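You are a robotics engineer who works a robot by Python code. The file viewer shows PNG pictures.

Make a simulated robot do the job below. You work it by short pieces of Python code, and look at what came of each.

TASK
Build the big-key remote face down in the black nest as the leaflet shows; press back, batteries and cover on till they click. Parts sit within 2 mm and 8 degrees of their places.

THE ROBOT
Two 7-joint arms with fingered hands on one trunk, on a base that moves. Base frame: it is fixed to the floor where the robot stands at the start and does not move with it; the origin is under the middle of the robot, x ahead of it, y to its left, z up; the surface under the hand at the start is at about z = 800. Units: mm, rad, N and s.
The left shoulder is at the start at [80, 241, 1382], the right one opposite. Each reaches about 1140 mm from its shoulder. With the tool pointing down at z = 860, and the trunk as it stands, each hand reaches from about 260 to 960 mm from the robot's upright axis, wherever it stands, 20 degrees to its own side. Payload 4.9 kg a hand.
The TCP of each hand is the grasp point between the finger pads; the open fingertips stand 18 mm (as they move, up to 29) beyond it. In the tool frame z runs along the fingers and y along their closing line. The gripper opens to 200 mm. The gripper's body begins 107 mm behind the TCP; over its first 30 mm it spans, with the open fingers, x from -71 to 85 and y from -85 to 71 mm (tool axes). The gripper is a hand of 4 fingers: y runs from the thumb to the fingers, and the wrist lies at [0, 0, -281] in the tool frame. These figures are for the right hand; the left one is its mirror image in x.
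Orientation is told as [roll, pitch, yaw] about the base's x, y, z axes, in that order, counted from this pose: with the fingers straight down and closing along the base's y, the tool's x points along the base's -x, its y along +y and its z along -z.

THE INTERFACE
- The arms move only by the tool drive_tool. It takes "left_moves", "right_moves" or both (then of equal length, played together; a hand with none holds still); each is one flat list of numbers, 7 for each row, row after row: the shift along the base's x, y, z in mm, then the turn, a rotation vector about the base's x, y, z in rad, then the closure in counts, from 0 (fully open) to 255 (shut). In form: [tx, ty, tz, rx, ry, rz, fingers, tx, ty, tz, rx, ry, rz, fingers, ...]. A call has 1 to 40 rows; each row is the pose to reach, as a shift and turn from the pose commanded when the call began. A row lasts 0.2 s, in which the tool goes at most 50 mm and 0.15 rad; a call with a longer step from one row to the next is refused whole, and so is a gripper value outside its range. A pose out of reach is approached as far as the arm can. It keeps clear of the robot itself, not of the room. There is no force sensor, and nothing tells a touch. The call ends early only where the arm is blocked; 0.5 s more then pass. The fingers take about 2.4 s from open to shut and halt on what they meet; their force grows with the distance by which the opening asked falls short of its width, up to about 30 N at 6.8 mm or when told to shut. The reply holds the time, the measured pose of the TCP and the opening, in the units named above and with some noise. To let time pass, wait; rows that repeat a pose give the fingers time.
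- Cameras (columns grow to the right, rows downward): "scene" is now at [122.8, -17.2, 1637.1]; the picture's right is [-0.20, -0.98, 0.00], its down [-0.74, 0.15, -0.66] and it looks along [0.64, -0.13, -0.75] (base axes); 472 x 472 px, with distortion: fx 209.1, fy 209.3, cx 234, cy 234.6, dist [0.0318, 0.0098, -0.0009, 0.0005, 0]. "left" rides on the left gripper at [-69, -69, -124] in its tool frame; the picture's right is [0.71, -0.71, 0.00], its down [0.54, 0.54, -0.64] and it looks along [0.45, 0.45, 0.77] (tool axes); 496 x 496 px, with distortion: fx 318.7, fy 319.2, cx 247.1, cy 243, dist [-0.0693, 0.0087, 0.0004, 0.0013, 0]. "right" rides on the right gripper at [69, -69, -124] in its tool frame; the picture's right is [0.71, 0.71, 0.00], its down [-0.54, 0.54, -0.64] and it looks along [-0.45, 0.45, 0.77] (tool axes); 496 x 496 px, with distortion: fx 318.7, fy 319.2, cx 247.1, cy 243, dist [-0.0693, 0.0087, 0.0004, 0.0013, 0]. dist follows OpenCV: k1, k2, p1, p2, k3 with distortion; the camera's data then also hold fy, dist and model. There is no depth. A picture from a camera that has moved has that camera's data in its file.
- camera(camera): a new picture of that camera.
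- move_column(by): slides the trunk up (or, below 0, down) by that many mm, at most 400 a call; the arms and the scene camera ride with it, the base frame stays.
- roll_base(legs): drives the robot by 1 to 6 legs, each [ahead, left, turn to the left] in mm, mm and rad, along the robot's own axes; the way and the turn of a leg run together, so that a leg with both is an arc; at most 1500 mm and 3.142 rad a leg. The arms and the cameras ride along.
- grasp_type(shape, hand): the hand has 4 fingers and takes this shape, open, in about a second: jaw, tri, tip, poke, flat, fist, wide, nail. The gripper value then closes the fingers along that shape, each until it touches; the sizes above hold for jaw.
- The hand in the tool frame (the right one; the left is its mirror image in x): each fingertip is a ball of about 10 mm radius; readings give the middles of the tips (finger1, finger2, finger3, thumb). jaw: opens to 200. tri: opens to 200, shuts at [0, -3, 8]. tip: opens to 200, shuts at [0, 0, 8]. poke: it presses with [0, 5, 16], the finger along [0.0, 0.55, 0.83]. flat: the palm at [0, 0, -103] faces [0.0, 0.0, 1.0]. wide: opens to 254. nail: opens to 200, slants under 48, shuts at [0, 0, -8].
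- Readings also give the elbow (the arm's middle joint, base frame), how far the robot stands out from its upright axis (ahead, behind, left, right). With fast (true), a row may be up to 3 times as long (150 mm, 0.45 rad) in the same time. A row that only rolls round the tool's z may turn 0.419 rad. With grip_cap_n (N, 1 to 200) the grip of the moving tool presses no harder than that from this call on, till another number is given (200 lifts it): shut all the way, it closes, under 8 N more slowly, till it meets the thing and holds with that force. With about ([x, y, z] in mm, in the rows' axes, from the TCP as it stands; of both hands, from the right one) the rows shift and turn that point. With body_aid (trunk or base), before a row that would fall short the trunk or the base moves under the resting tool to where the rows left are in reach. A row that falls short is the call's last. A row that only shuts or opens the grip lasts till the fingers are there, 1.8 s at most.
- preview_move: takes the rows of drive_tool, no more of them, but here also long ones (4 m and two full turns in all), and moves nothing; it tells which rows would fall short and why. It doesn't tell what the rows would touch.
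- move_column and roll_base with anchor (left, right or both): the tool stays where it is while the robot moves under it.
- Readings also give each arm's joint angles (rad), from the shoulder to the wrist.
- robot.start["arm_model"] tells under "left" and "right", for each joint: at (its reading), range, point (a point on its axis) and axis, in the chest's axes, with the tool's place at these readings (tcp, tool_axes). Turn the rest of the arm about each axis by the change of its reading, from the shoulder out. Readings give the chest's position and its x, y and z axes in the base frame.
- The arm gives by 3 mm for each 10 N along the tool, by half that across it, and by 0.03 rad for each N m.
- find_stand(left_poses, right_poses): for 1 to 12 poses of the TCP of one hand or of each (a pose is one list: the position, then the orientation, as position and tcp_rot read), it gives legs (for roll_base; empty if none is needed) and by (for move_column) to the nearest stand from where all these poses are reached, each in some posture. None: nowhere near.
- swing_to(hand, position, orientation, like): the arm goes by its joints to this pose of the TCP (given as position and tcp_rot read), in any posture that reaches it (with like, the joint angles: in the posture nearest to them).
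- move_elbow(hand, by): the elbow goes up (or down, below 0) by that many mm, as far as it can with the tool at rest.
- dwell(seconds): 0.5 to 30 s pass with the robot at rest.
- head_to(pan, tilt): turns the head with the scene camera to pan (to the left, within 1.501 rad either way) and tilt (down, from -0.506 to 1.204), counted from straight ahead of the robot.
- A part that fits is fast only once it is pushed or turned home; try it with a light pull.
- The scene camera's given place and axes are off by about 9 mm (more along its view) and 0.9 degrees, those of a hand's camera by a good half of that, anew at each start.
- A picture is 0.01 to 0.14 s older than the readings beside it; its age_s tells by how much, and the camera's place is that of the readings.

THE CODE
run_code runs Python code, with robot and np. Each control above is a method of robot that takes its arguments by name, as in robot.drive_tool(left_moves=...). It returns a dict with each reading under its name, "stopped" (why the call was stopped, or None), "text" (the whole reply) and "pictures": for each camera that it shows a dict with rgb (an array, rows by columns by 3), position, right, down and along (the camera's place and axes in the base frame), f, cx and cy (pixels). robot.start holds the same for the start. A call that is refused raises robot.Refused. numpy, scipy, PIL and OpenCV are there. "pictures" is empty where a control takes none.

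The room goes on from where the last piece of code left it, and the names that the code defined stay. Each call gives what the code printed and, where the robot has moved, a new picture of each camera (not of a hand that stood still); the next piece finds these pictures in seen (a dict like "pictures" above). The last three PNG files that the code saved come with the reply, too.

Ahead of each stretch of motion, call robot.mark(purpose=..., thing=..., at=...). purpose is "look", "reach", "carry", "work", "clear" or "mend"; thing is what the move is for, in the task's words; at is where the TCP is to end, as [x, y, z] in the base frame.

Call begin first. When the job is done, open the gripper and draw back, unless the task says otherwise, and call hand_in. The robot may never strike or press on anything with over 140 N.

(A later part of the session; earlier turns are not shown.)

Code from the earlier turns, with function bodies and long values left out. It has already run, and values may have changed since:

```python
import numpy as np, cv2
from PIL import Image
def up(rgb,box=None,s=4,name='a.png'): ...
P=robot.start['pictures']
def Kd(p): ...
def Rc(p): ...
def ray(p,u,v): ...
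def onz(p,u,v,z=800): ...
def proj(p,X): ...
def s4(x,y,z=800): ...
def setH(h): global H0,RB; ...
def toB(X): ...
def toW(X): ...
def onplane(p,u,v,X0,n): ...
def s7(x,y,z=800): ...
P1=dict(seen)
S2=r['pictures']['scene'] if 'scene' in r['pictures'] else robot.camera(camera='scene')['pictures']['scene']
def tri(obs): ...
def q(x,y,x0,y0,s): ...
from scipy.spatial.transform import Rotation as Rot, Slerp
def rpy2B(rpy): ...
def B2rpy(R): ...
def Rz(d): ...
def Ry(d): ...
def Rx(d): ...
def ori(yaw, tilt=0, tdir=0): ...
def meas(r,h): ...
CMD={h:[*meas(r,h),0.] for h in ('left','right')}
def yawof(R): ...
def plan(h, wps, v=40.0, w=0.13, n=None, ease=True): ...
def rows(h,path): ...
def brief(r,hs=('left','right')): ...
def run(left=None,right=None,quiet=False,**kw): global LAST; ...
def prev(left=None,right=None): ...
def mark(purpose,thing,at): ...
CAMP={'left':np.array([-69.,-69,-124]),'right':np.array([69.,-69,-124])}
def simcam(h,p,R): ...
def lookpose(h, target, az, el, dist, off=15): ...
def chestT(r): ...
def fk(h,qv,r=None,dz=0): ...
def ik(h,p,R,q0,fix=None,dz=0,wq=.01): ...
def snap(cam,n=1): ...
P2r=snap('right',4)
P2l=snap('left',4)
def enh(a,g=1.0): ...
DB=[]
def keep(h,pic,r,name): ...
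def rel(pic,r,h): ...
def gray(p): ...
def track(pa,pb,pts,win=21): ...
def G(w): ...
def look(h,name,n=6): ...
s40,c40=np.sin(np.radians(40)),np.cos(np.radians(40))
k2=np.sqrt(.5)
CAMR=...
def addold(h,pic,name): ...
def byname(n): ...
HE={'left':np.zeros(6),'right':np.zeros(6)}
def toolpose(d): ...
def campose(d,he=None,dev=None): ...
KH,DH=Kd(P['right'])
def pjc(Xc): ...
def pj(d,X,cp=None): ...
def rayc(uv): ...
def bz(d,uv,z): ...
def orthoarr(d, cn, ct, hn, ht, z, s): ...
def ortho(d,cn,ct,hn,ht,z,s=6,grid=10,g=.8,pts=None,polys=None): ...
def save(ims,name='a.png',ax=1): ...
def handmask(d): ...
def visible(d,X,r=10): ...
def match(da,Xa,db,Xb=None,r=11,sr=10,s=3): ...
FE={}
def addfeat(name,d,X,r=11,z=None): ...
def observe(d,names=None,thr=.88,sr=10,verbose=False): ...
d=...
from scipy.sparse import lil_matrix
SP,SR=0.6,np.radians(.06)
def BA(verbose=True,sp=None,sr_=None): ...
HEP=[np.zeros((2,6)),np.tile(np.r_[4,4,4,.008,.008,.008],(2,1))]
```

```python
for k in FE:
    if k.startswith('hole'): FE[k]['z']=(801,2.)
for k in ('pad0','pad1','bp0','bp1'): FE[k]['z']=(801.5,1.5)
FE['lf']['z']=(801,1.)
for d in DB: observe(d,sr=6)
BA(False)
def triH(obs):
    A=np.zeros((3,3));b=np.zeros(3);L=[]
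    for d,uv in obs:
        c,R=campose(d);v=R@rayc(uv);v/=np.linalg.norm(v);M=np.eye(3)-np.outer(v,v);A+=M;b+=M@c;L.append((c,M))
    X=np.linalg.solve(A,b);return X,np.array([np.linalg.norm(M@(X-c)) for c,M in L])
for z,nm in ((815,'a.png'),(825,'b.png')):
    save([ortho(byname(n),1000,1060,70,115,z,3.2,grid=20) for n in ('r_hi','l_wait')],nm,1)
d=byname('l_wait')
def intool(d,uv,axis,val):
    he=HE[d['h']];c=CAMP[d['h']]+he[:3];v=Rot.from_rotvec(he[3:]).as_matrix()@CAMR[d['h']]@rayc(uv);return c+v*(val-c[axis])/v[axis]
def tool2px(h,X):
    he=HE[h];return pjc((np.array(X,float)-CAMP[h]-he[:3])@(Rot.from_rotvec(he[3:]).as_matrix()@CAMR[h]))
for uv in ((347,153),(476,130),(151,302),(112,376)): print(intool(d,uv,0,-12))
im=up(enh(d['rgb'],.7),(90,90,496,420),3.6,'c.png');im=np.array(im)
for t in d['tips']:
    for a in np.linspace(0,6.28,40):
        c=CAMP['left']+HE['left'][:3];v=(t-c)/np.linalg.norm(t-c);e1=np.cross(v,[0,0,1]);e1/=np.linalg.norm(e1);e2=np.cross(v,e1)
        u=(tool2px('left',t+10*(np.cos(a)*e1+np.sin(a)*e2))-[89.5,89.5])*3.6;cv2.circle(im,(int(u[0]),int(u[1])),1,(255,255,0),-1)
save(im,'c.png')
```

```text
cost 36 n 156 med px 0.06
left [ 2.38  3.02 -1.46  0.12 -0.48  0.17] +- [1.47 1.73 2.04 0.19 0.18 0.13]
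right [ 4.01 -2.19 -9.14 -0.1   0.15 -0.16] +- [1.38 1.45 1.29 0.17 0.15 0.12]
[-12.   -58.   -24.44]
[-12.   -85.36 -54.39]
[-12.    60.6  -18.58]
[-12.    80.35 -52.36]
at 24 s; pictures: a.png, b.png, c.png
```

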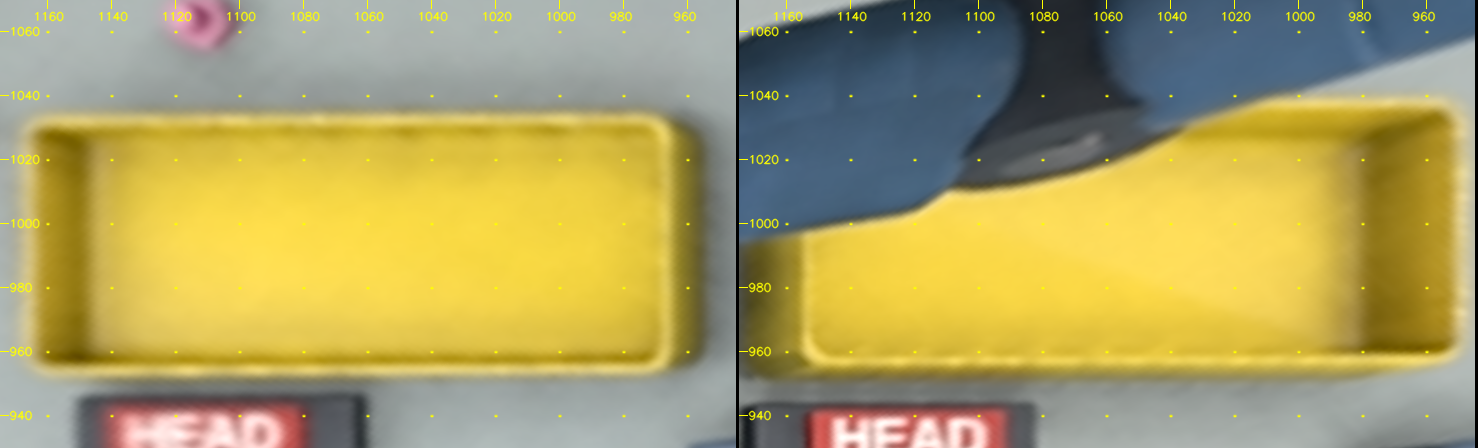

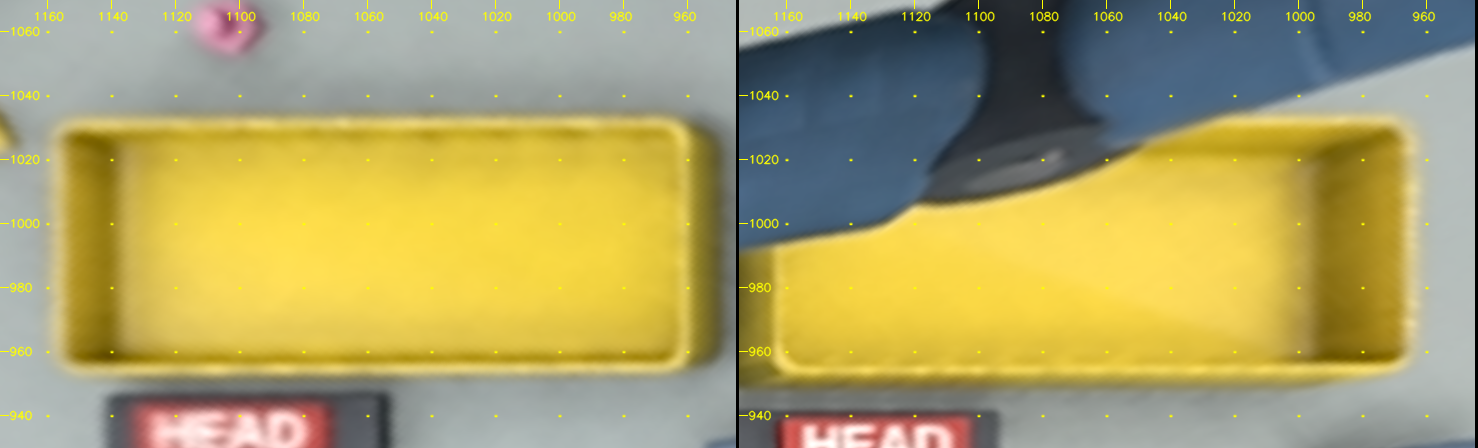

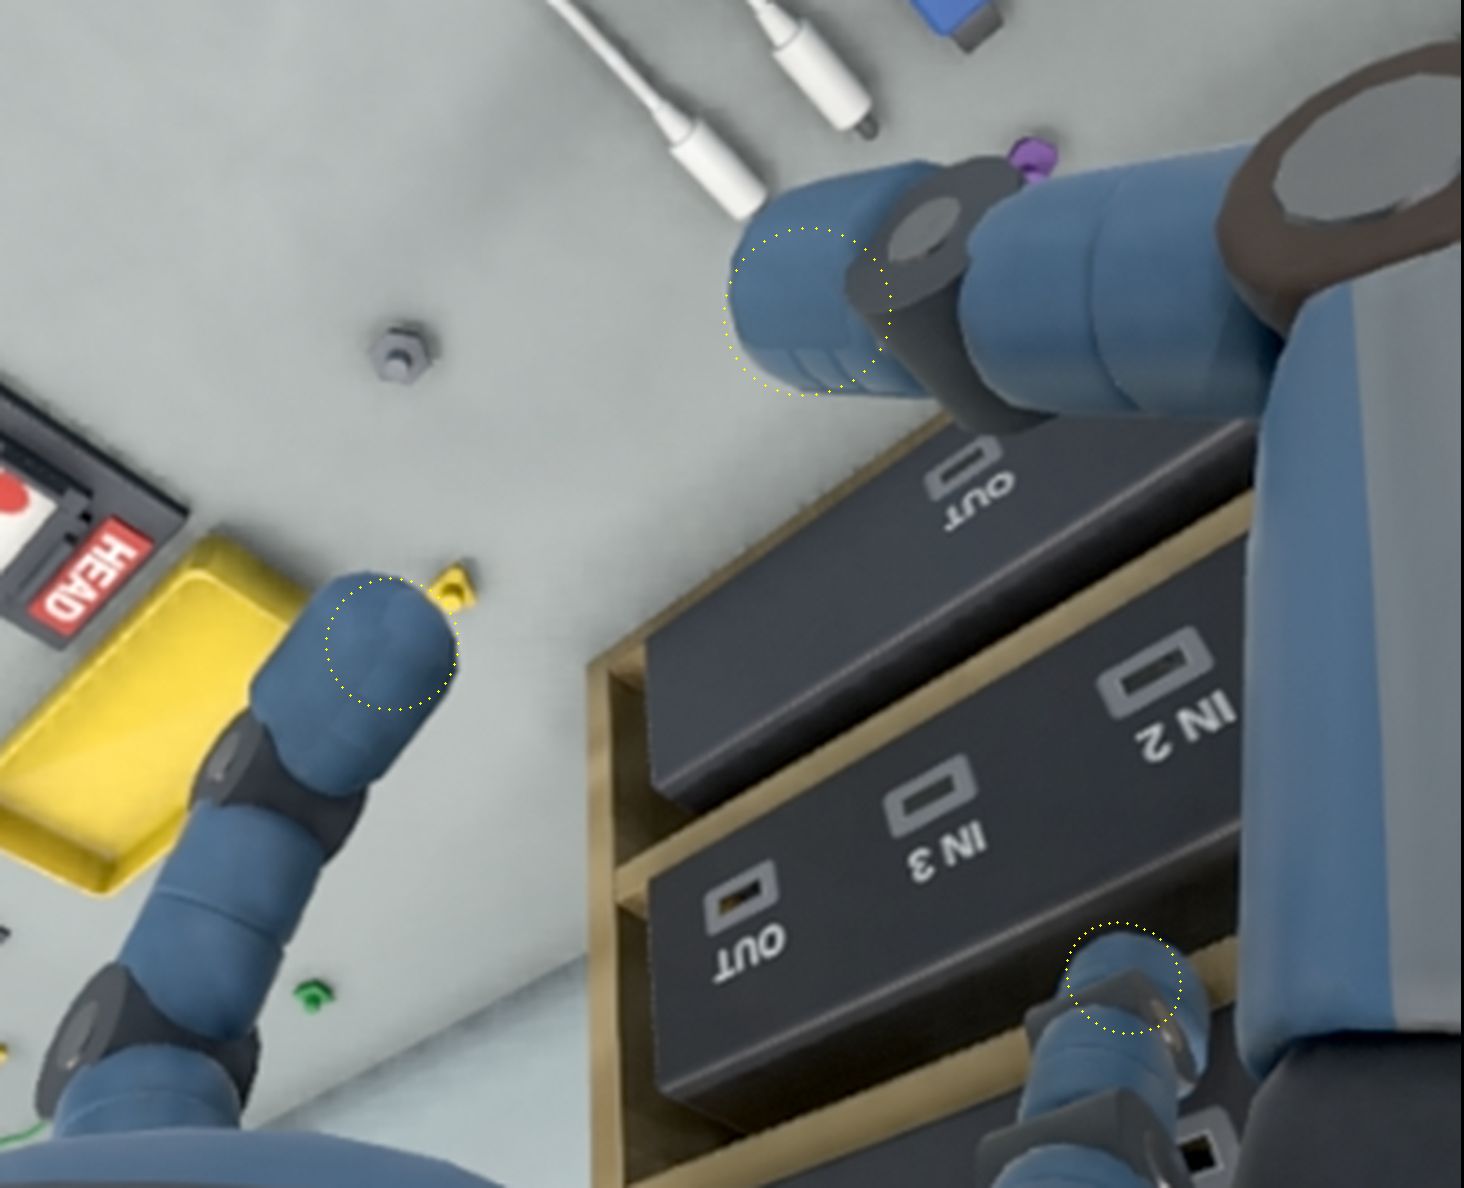

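```python
def tipim(d,box=(0,0,496,400),s=2.,r=10):
    im=np.array(up(enh(d['rgb'],.7),box,s,'t.png'));h=d['h']
    tips=d.get('tips')
    if tips is None: tips=np.array(robot.start[h+'_fingertips'])
    for t in tips:
        c=CAMP[h]+HE[h][:3];v=(t-c)/np.linalg.norm(t-c);e1=np.cross(v,[0,0,1]);e1/=np.linalg.norm(e1);e2=np.cross(v,e1)
        for a in np.linspace(0,6.28,40):
            u=(tool2px(h,t+r*(np.cos(a)*e1+np.sin(a)*e2))-np.array(box[:2])+.5)*s
            if np.abs(u).max()<1e4: cv2.circle(im,(int(u[0]),int(u[1])),1,(255,255,0),-1)
    return im
save([tipim(byname('r_start'),(0,0,496,380),1.8),tipim(byname('l_p1'),(0,0,496,380),1.8)],'a.png')
import os;os.remove('t.png')
```

```text
at 24 s; pictures: a.png
```

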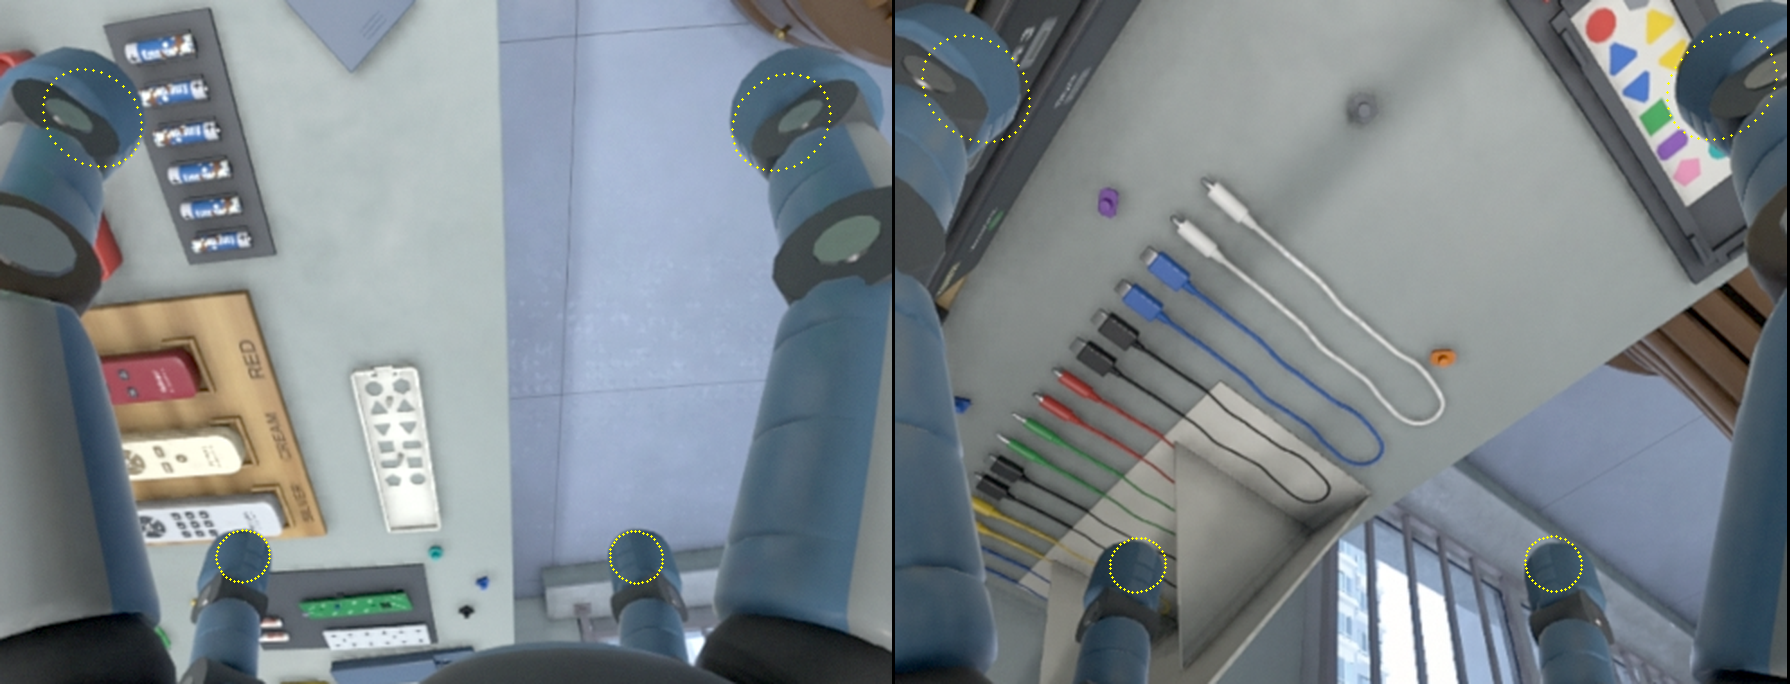

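```python
for k in FE:
    if k.startswith(('hole','pr','head')): print(k,FE[k]['X'],end=' | ')
save([ortho(byname(n),782,517,38,112,808,7) for n in ('r_start','r_shell')],'a.png',0)
save([ortho(byname(n),820,1114,135,50,810,4.4) for n in ('l_p1','l_p2','l_hi','l_wait')],'b.png',1)
up(enh(byname('l_wait')['rgb'],.55),(0,120,170,290),8,'c.png')
```

```text
hole00 [794.68 438.22 801.4 ] | hole01 [769.37 438.04 801.27] | hole10 [794.7  460.9  801.34] | hole11 [769.34 460.77 801.18] | hole20 [794.67 484.11 801.15] | hole21 [769.38 484.02 801.06] | hole30 [794.59 506.87 801.29] | hole31 [769.23 506.81 801.18] | hole40 [794.77 529.49 800.79] | hole41 [769.28 529.54 800.96] | hole50 [794.69 552.9  801.02] | hole51 [769.28 552.96 801.23] | pr00 [ 890.5 1126.   806. ] | pr01 [ 893.41 1102.8   807.22] | pr10 [ 870.45 1128.61  808.89] | pr11 [ 870.5  1103.53  808.06] | pr20 [ 847.25 1128.8   809.03] | pr21 [ 847.29 1103.47  808.82] | pr30 [ 823.99 1128.93  808.96] | pr31 [ 823.79 1103.49  808.55] | pr40 [ 800.85 1129.11  809.44] | pr41 [ 797.  1100.5  806. ] | pr50 [ 778.4  1129.35  810.34] | pr51 [ 777.61 1103.69  808.28] | head [ 933.67 1116.3   809.62] |
at 24 s; pictures: a.png, b.png, c.png
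```

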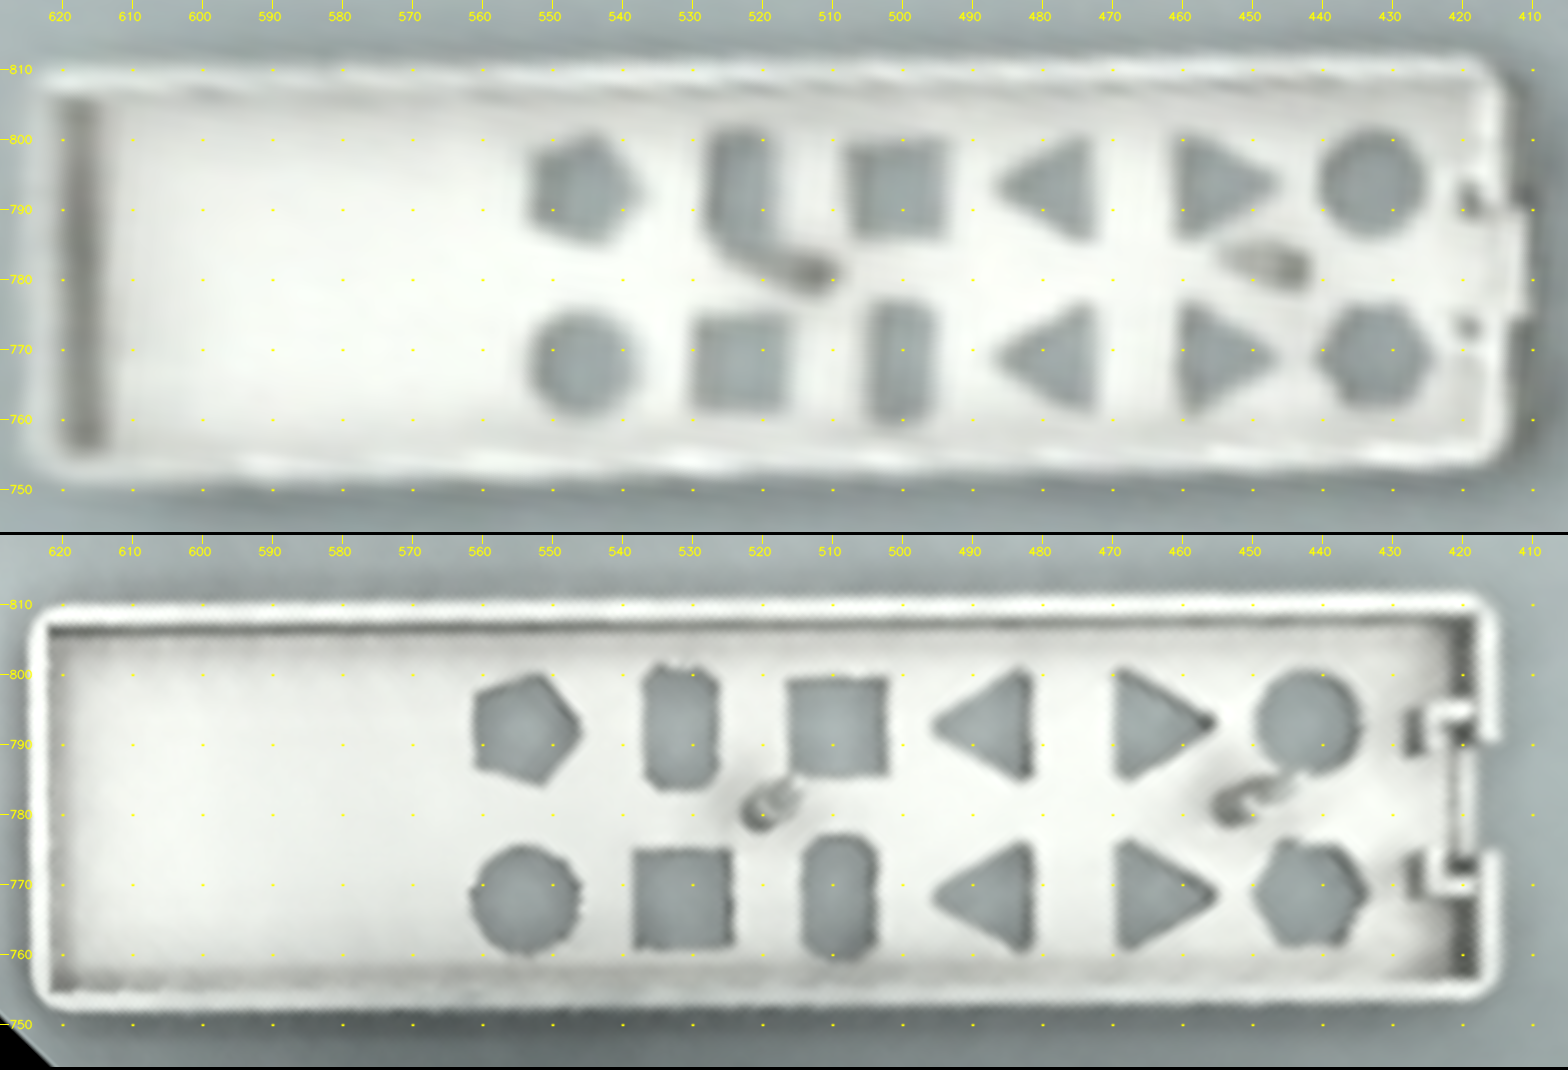

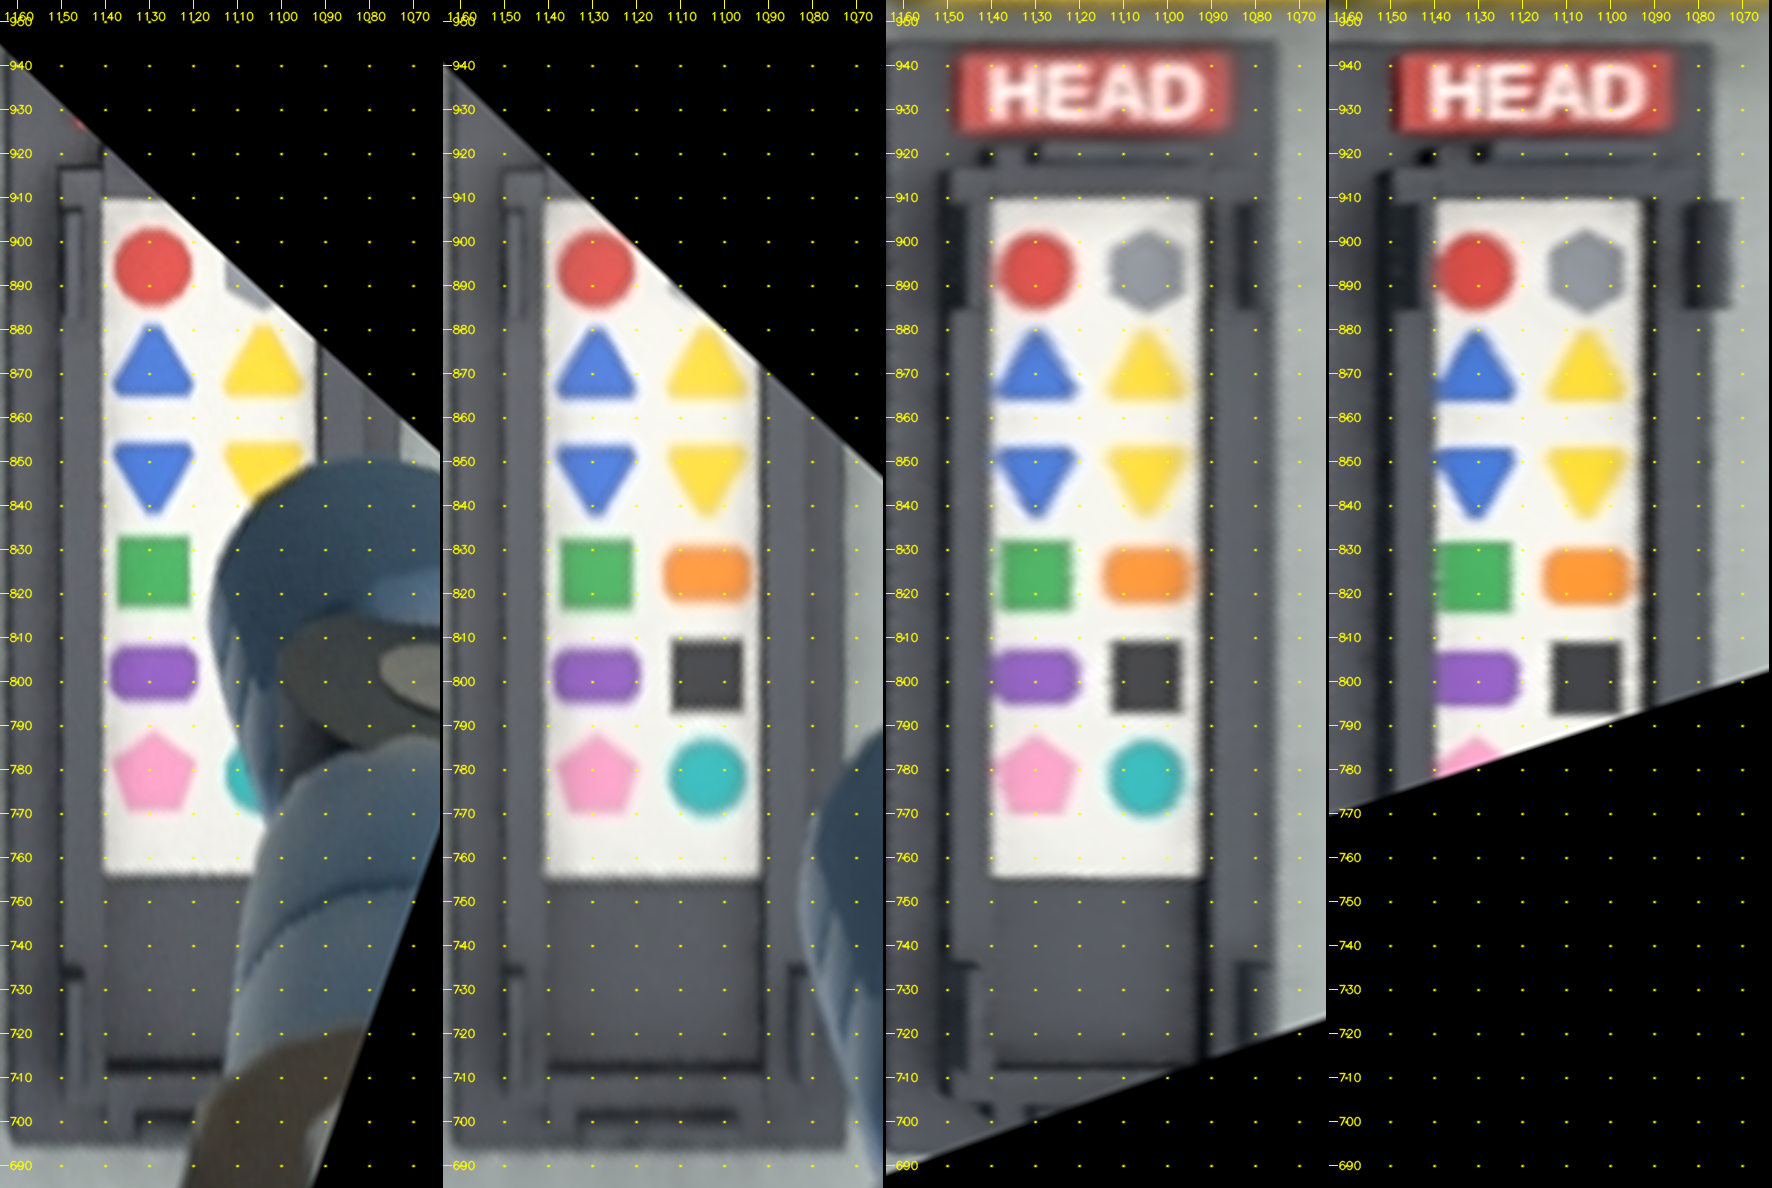

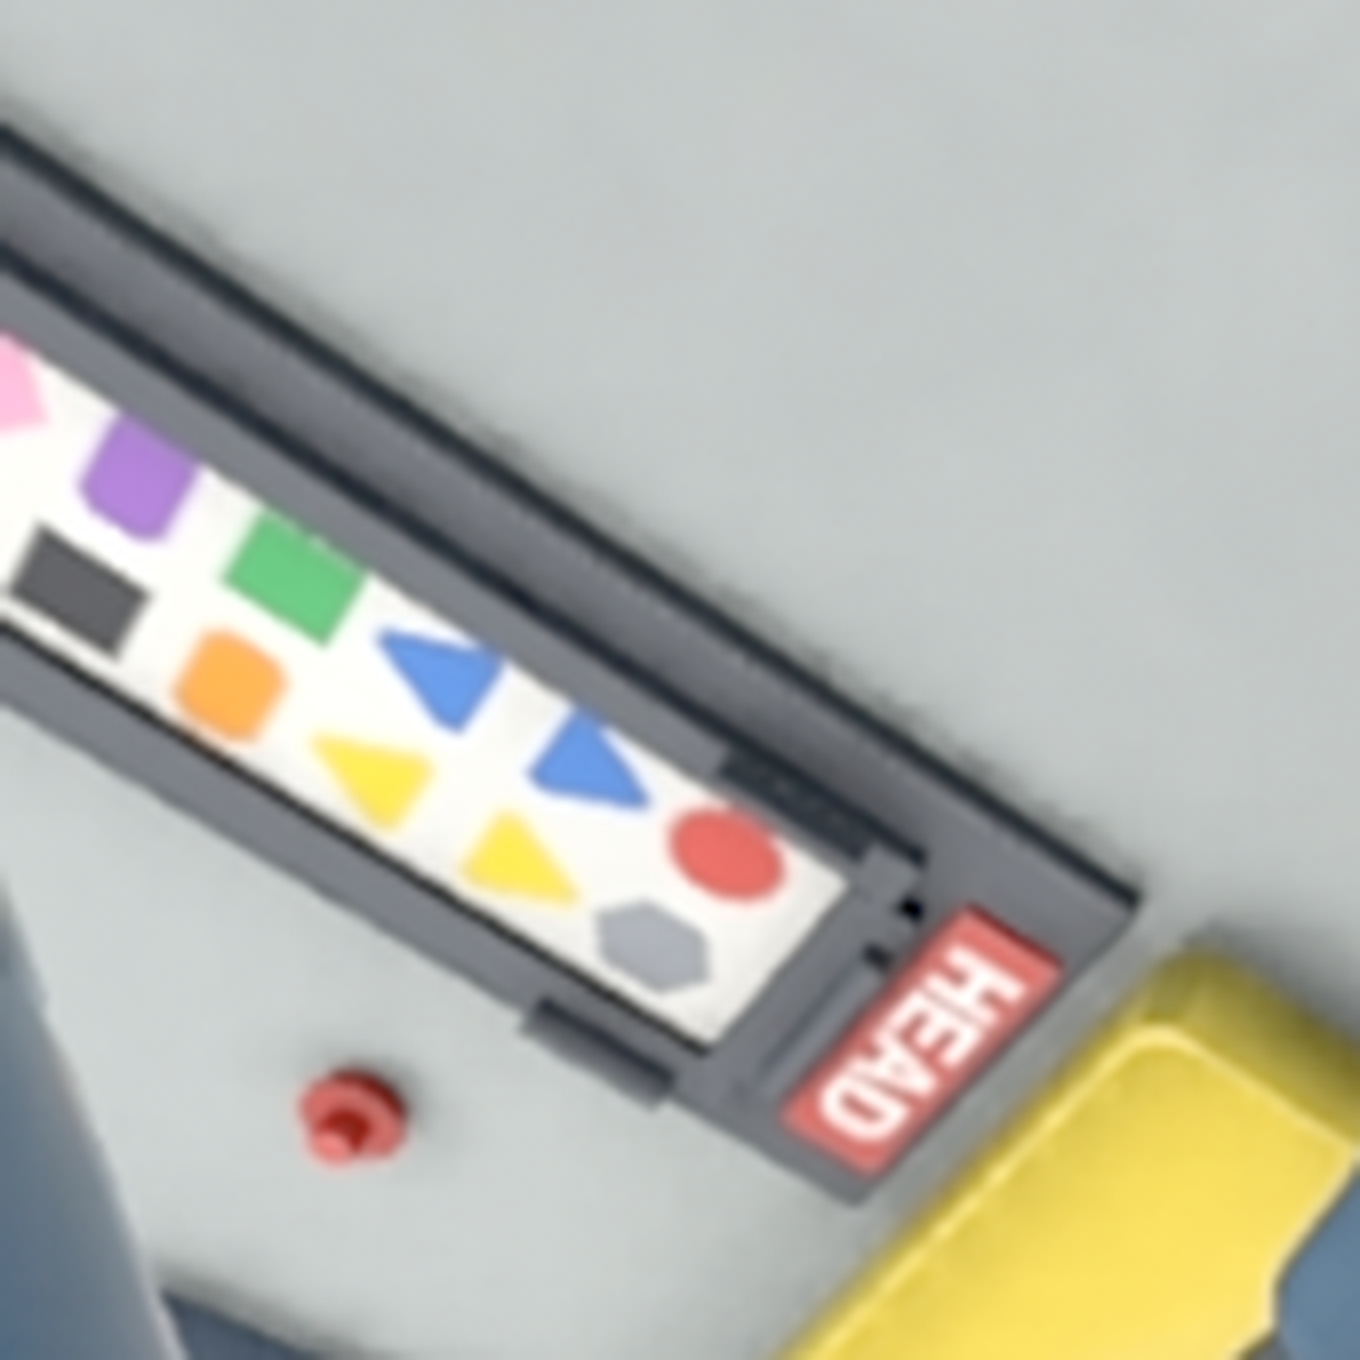

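```python
def truepose(d):
    p,R=toolpose(d);dev=d.get('dev')
    if dev is not None: p=p+dev[:3];R=Rot.from_rotvec(dev[3:]).as_matrix()@R
    return p,R
def rebase(d):
    p,R=truepose(d);h=d['h']
    print('rebase',h,p,'shift',p-CMD[h][0],np.degrees(Rot.from_matrix(R@CMD[h][1].T).as_rotvec()))
    CMD[h][0]=p;CMD[h][1]=R
def loc(h,name,n=6,ba=True,sr=6,reb=True):
    d=look(h,name,n);k=observe(d,sr=sr)
    if k and ba: BA(False)
    print(name,'feats',k,'dev',d.get('dev',np.zeros(6))*[1,1,1,57.3,57.3,57.3])
    if reb: rebase(d)
    return d
rebase(byname('r_shell'));rebase(byname('l_wait'))
mark('reach','front shell',[781.8,529.6,811])
r=run(right=plan('right',[((781.8,529.6,838),ori(-89.5),G(72))],v=22))
print(r['right_fingertips'])
d=loc('right','r_sh2')
save(tipim(d,(0,0,496,400),2.6),'a.png');os.remove('t.png')
save(ortho(d,782,517,45,112,809,7),'b.png')
```

```text
rebase right [788.03 530.86 946.34] shift [-1.97  0.86  1.34] [-0.08  0.05 -0.03]
rebase left [ 937.27 1361.19  991.02] shift [-2.73  1.19  1.02] [ 0.16  0.23 -0.12]
right pos [782.5  528.48 837.2 ] err [ 0.7  -1.12 -0.8 ] rerr [-0.12  0.29  0.03] yaw -89.5 w 71.0 q [ 1.72  1.07 -1.93  2.09  0.96 -1.54  0.46] elb [ 397.  374. 1156.]
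t 26.2 stopped None {"right joints allow a turn about the tool's z of": [2.793, -3.84]}
[[143.9, 0.6, -12.9], [0.3, 38.7, 6.3], [-144.1, 0.4, -12.4], [-0.4, -45.9, 6.8]]
cost 37 n 158 med px 0.06
left [ 2.38  3.03 -1.45  0.12 -0.48  0.17] +- [1.47 1.73 2.04 0.19 0.18 0.13]
right [ 3.75 -1.74 -9.55 -0.04  0.18 -0.15] +- [1.21 1.35 1.01 0.16 0.13 0.12]
r_sh2 feats 2 dev [ 0.2  -0.15  0.11  0.   -0.   -0.  ]
rebase right [782.74 528.3  836.63] shift [ 0.94 -1.3  -1.37] [0.05 0.18 0.18]
at 26 s; pictures: scene, right, a.png, b.png
```

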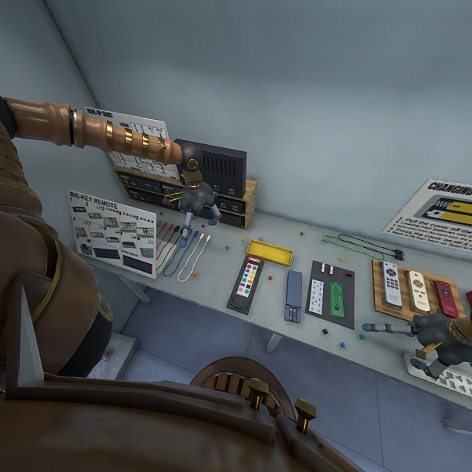

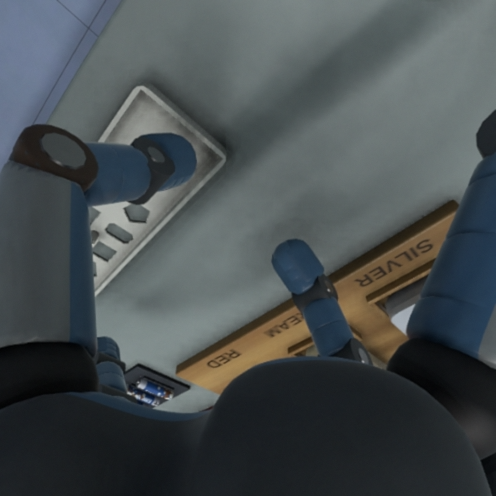

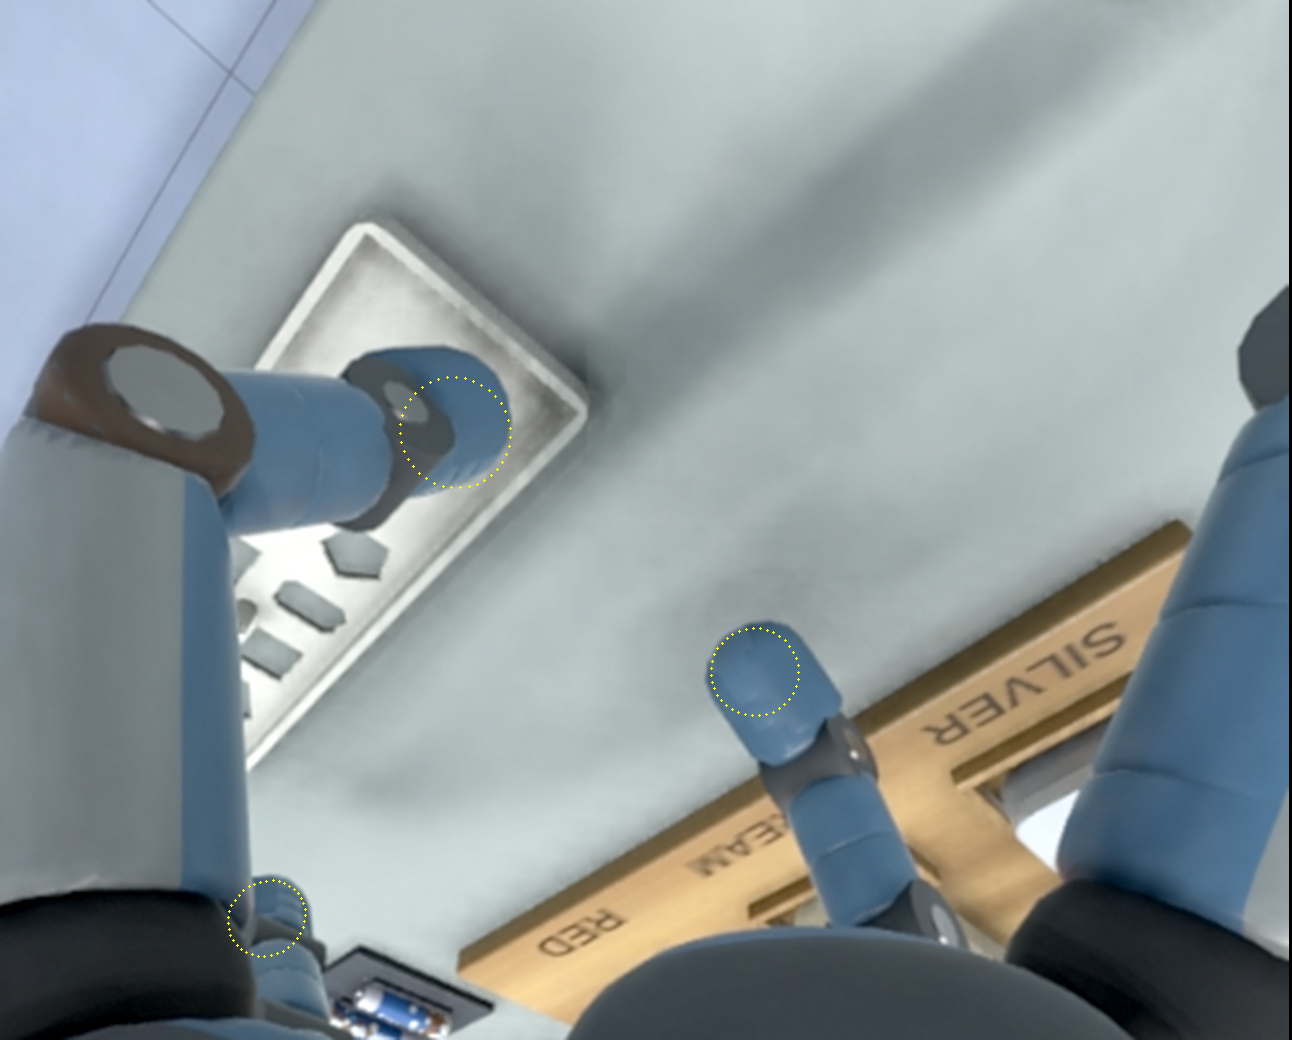

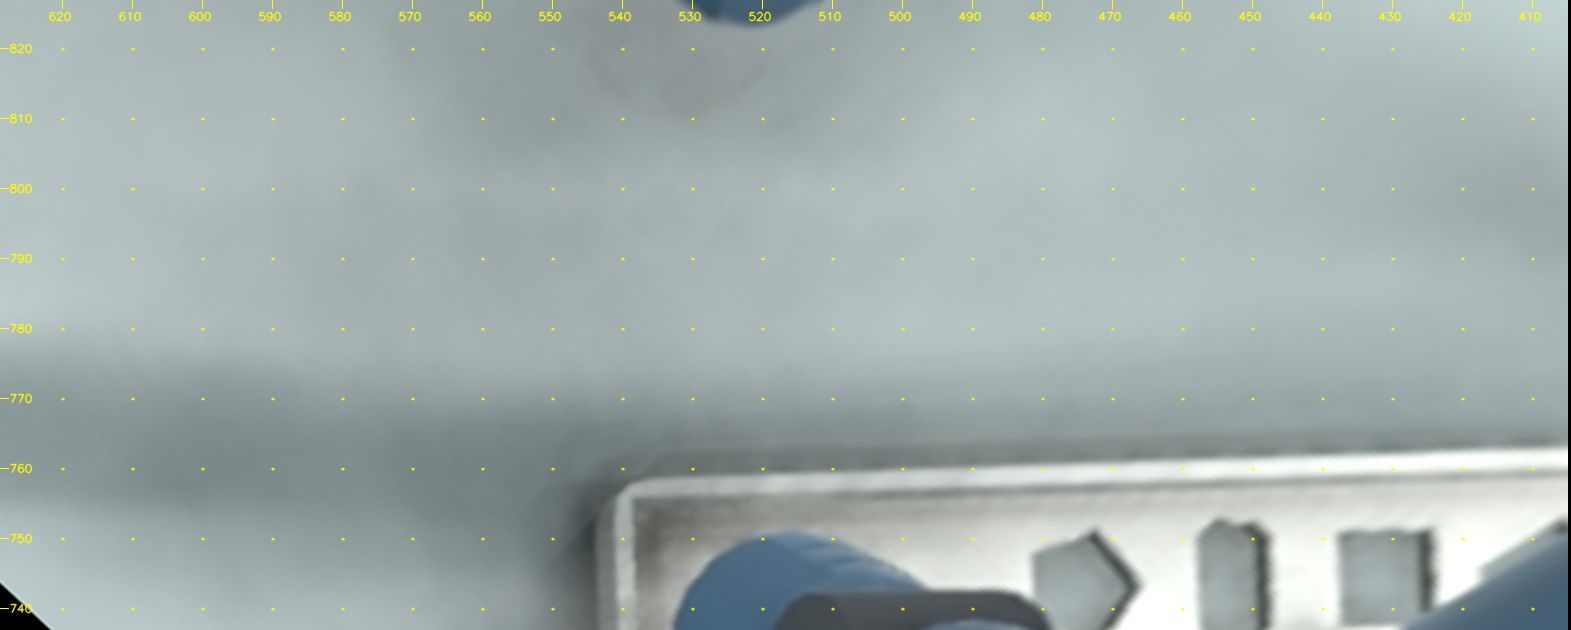

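```python
Sn=snap('scene',6)
save([np.array(up(S2['rgb'],(290,250,472,420),4.5,'t.png')),np.array(up(Sn['rgb'],(290,250,472,420),4.5,'t.png'))],'a.png');os.remove('t.png')
save(ortho(d,735,440,60,120,809,6.5),'b.png')
print(r['text'])
```

```text
clock: 26.2
left_position: [1588.7, 442.6, 991.1]
left_tcp_rot: [-0.003, -0.014, 2.442]
left_gripper_width: 59.2
left_shape: nail
left_fingertips: [[-146.9, -0.3, -13.1], [0.3, 40.0, 0.5], [147.2, 0.5, -13.6], [0.1, -39.3, 0.2]]
left_joint angles: [1.052, 1.791, -2.007, 1.965, 1.625, -1.096, -0.728]
left_elbow: [1539.6, 805.0, 1462.7]
right_position: [939.3, -96.5, 837.2]
right_tcp_rot: [-0.005, -0.002, -2.258]
right_gripper_width: 71.0
right_shape: nail
right_fingertips: [[143.9, 0.6, -12.9], [0.3, 38.7, 6.3], [-144.1, 0.4, -12.4], [-0.4, -45.9, 6.8]]
right_joint angles: [1.724, 1.068, -1.929, 2.087, 0.963, -1.541, 0.459]
right_elbow: [544.0, 32.2, 1156.1]
right joints allow a turn about the tool's z of: [2.793, -3.84]
trunk travel left (down, up): [-400.0, 440.0]
robot x, y, heading: [899.4, 551.1, -0.691]
stands out: [763.0, 300.0, 697.0, 719.0]
chest position: [902.2, 548.8, 1382.6]
chest axes: [[0.7696, -0.6386, -0.0025], [0.6386, 0.7696, 0.0002], [0.0018, -0.0018, 1.0]]
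head pan, tilt: [0.349, 0.901]
at 26 s; pictures: a.png, b.png
```

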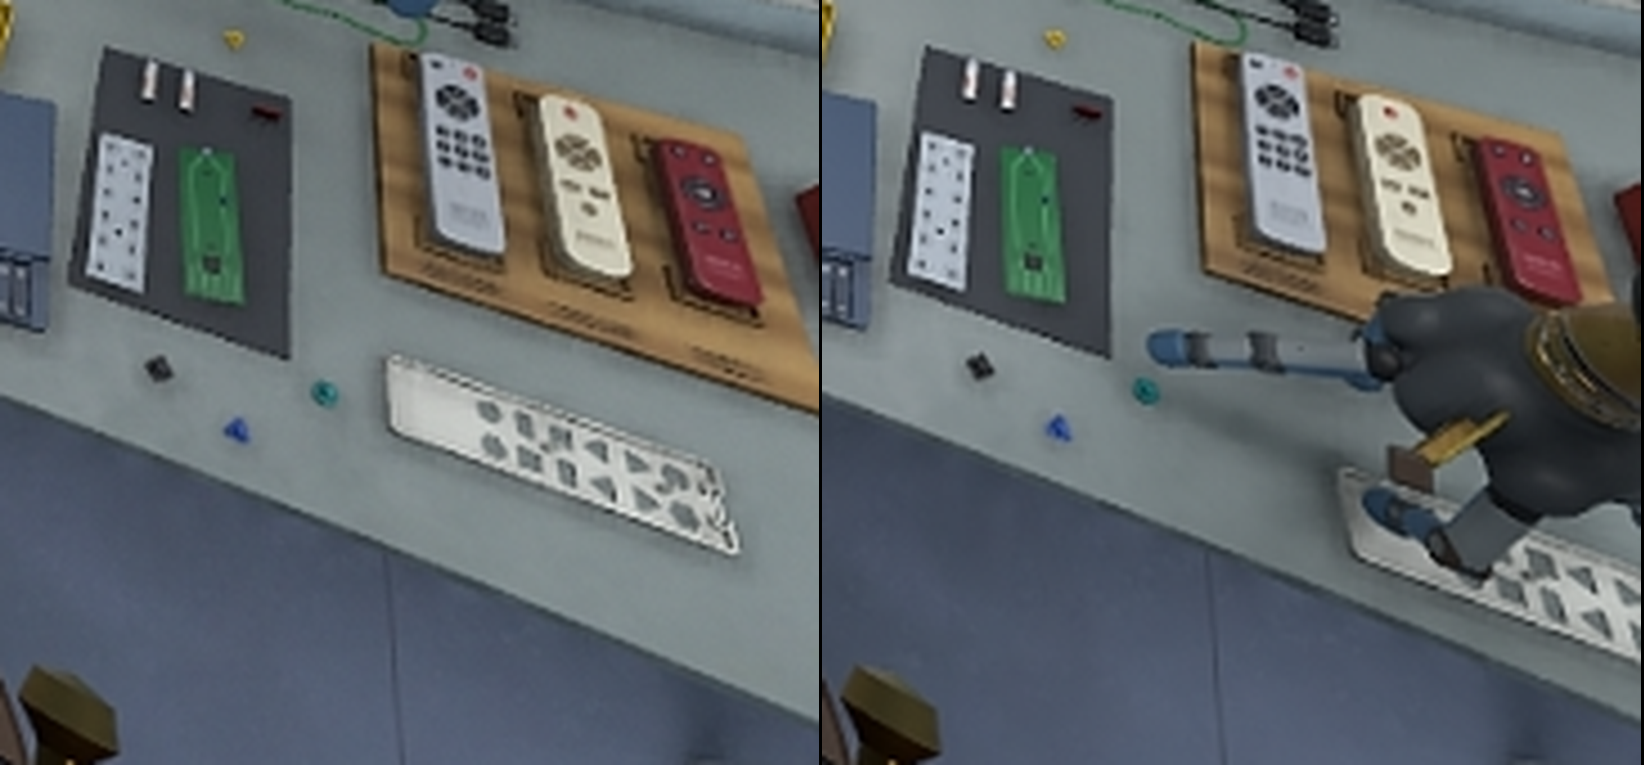

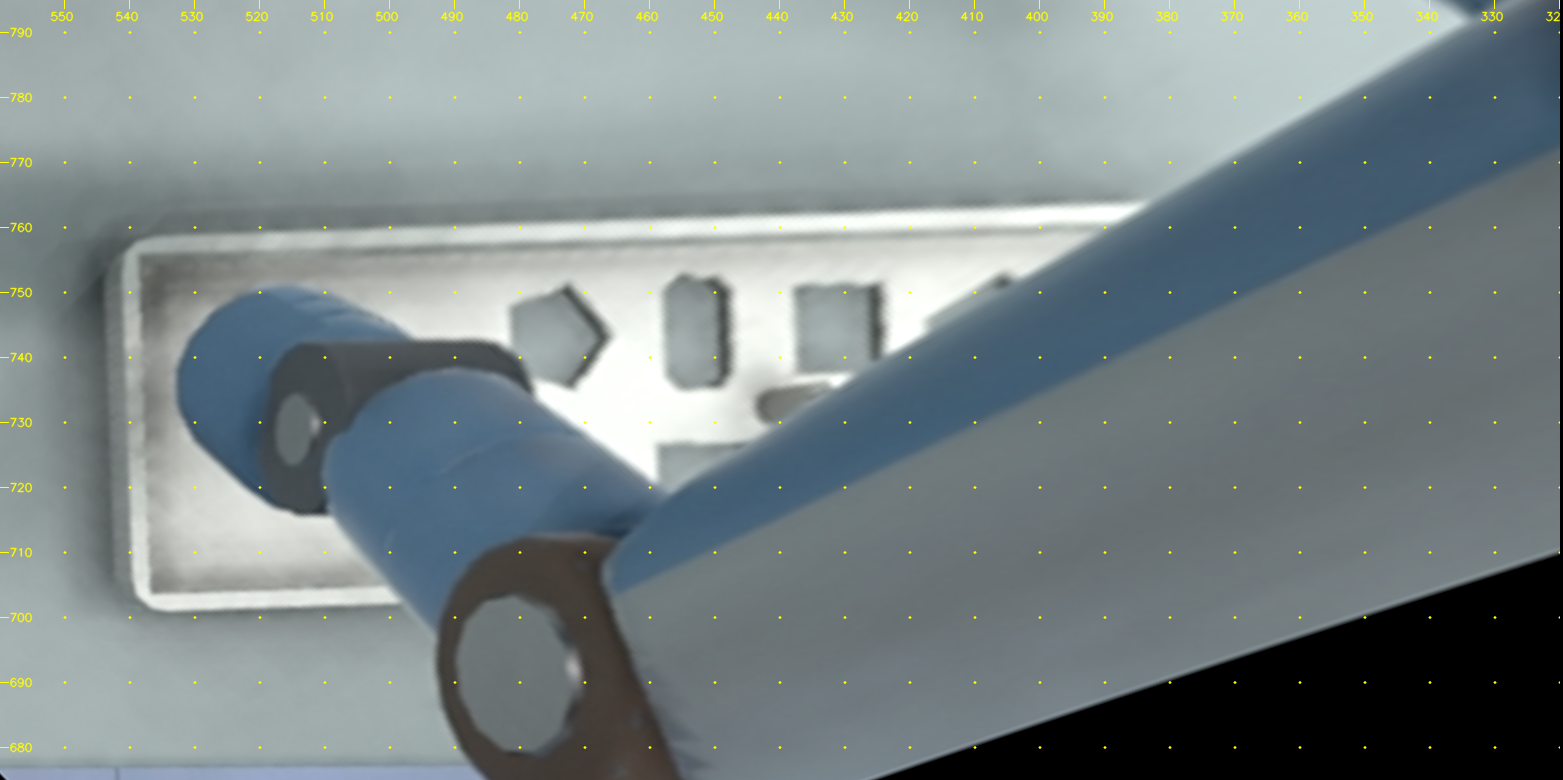

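```python
for k in FE:
    if k.startswith('hole'): FE[k]['off']=True;FE[k]['obs'].pop('r_sh2',None)
def edge(d,A,B,hw=3.,sign=0,n=25,ch=None,frac=(0,1)):
    # finds the strongest step across segment A-B (3D, same z); returns points on the edge. sign>0: brighter to the left of A->B
    A=np.array(A,float);B=np.array(B,float);e=(B-A)/np.linalg.norm(B-A);nr=np.array([-e[1],e[0],0])
    g=np.asarray(d['rgb'],np.float32);g=g.mean(2) if ch is None else (g@np.array(ch,np.float32))
    o=np.arange(-hw-1,hw+1.01,.1);out=[]
    for s in np.linspace(*frac,n):
        C=A+(B-A)*s;X=C+o[:,None,None]*nr+np.linspace(-1,1,5)[None,:,None]*e
        uv=pj(d,X).astype(np.float32);pr=cv2.remap(g,uv[...,0],uv[...,1],cv2.INTER_CUBIC).mean(1)
        gr=np.gradient(cv2.GaussianBlur(pr.reshape(-1,1),(0,0),2.).ravel());gr=gr*sign if sign else np.abs(gr)
        i=10+gr[10:-10].argmax();w=np.maximum(gr[i-6:i+7]-gr[i]*.6,0)
        out.append(C+nr*(o[i-6:i+7]@w/max(w.sum(),1e-9)))
    return np.array(out)
def fitline(Ps):
    Ps=np.array(Ps)[:,:2];m=np.ones(len(Ps),bool)
    for it in range(4):
        c=Ps[m].mean(0);e=np.linalg.svd(Ps[m]-c)[2][0];r_=(Ps-c)@[-e[1],e[0]];m=np.abs(r_)<max(2.5*np.median(np.abs(r_)),.05)
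    if e@(Ps[-1]-Ps[0])<0:e=-e
    return c,np.degrees(np.arctan2(e[1],e[0])),r_[m].std()
print(fitline(edge(d,[758.6,535,809],[763.8,390,809],2,-1)),fitline(edge(d,[701.3,534,809],[702.4,502,809],2,1)),fitline(edge(d,[706,539.6,809],[753,541.2,809],1.5,-1)))
```

```text
(array([761.07, 462.5 ]), np.float64(-88.09201572253356), np.float64(0.03391619580041504)) (array([701.55, 517.99]), np.float64(-88.14388987344911), np.float64(0.01691894852153501)) (array([730.48, 540.43]), np.float64(1.956878705078285), np.float64(0.01885203464636995))
at 26 s; pictures: none, as the robot has not moved
```

```python
mark('reach','front shell',[732.8,445.5,811])
r=run(right=plan('right',[((762,494,850),ori(-89),G(72)),((732.8,445.5,836),ori(-88.1),G(72))],v=22))
print(r['right_fingertips'])
d=loc('right','r_sh3')
save(tipim(d,(0,0,496,400),2.2),'a.png');os.remove('t.png')
save(ortho(d,735,440,45,115,809,6.5),'b.png')
```

```text
right pos [732.06 445.38 837.2 ] err [-0.74 -0.12  1.2 ] rerr [-0.17 -0.01 -0.4 ] yaw -88.5 w 71.9 q [ 1.78  1.37 -2.09  2.06  1.12 -1.23  0.39] elb [ 365.  326. 1274.]
t 28.1 stopped None {"right joints allow a turn about the tool's z of": [2.618, -3.665]}
[[145.2, -0.2, -12.1], [0.2, 45.8, 8.1], [-145.9, 0.0, -12.8], [-0.6, -46.4, 8.1]]
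r_sh3 feats 0 dev [0. 0. 0. 0. 0. 0.]
rebase right [732.47 446.46 836.09] shift [-0.33  0.96  0.09] [-0.03 -0.04 -0.36]
at 28 s; pictures: scene, right, a.png, b.png
```

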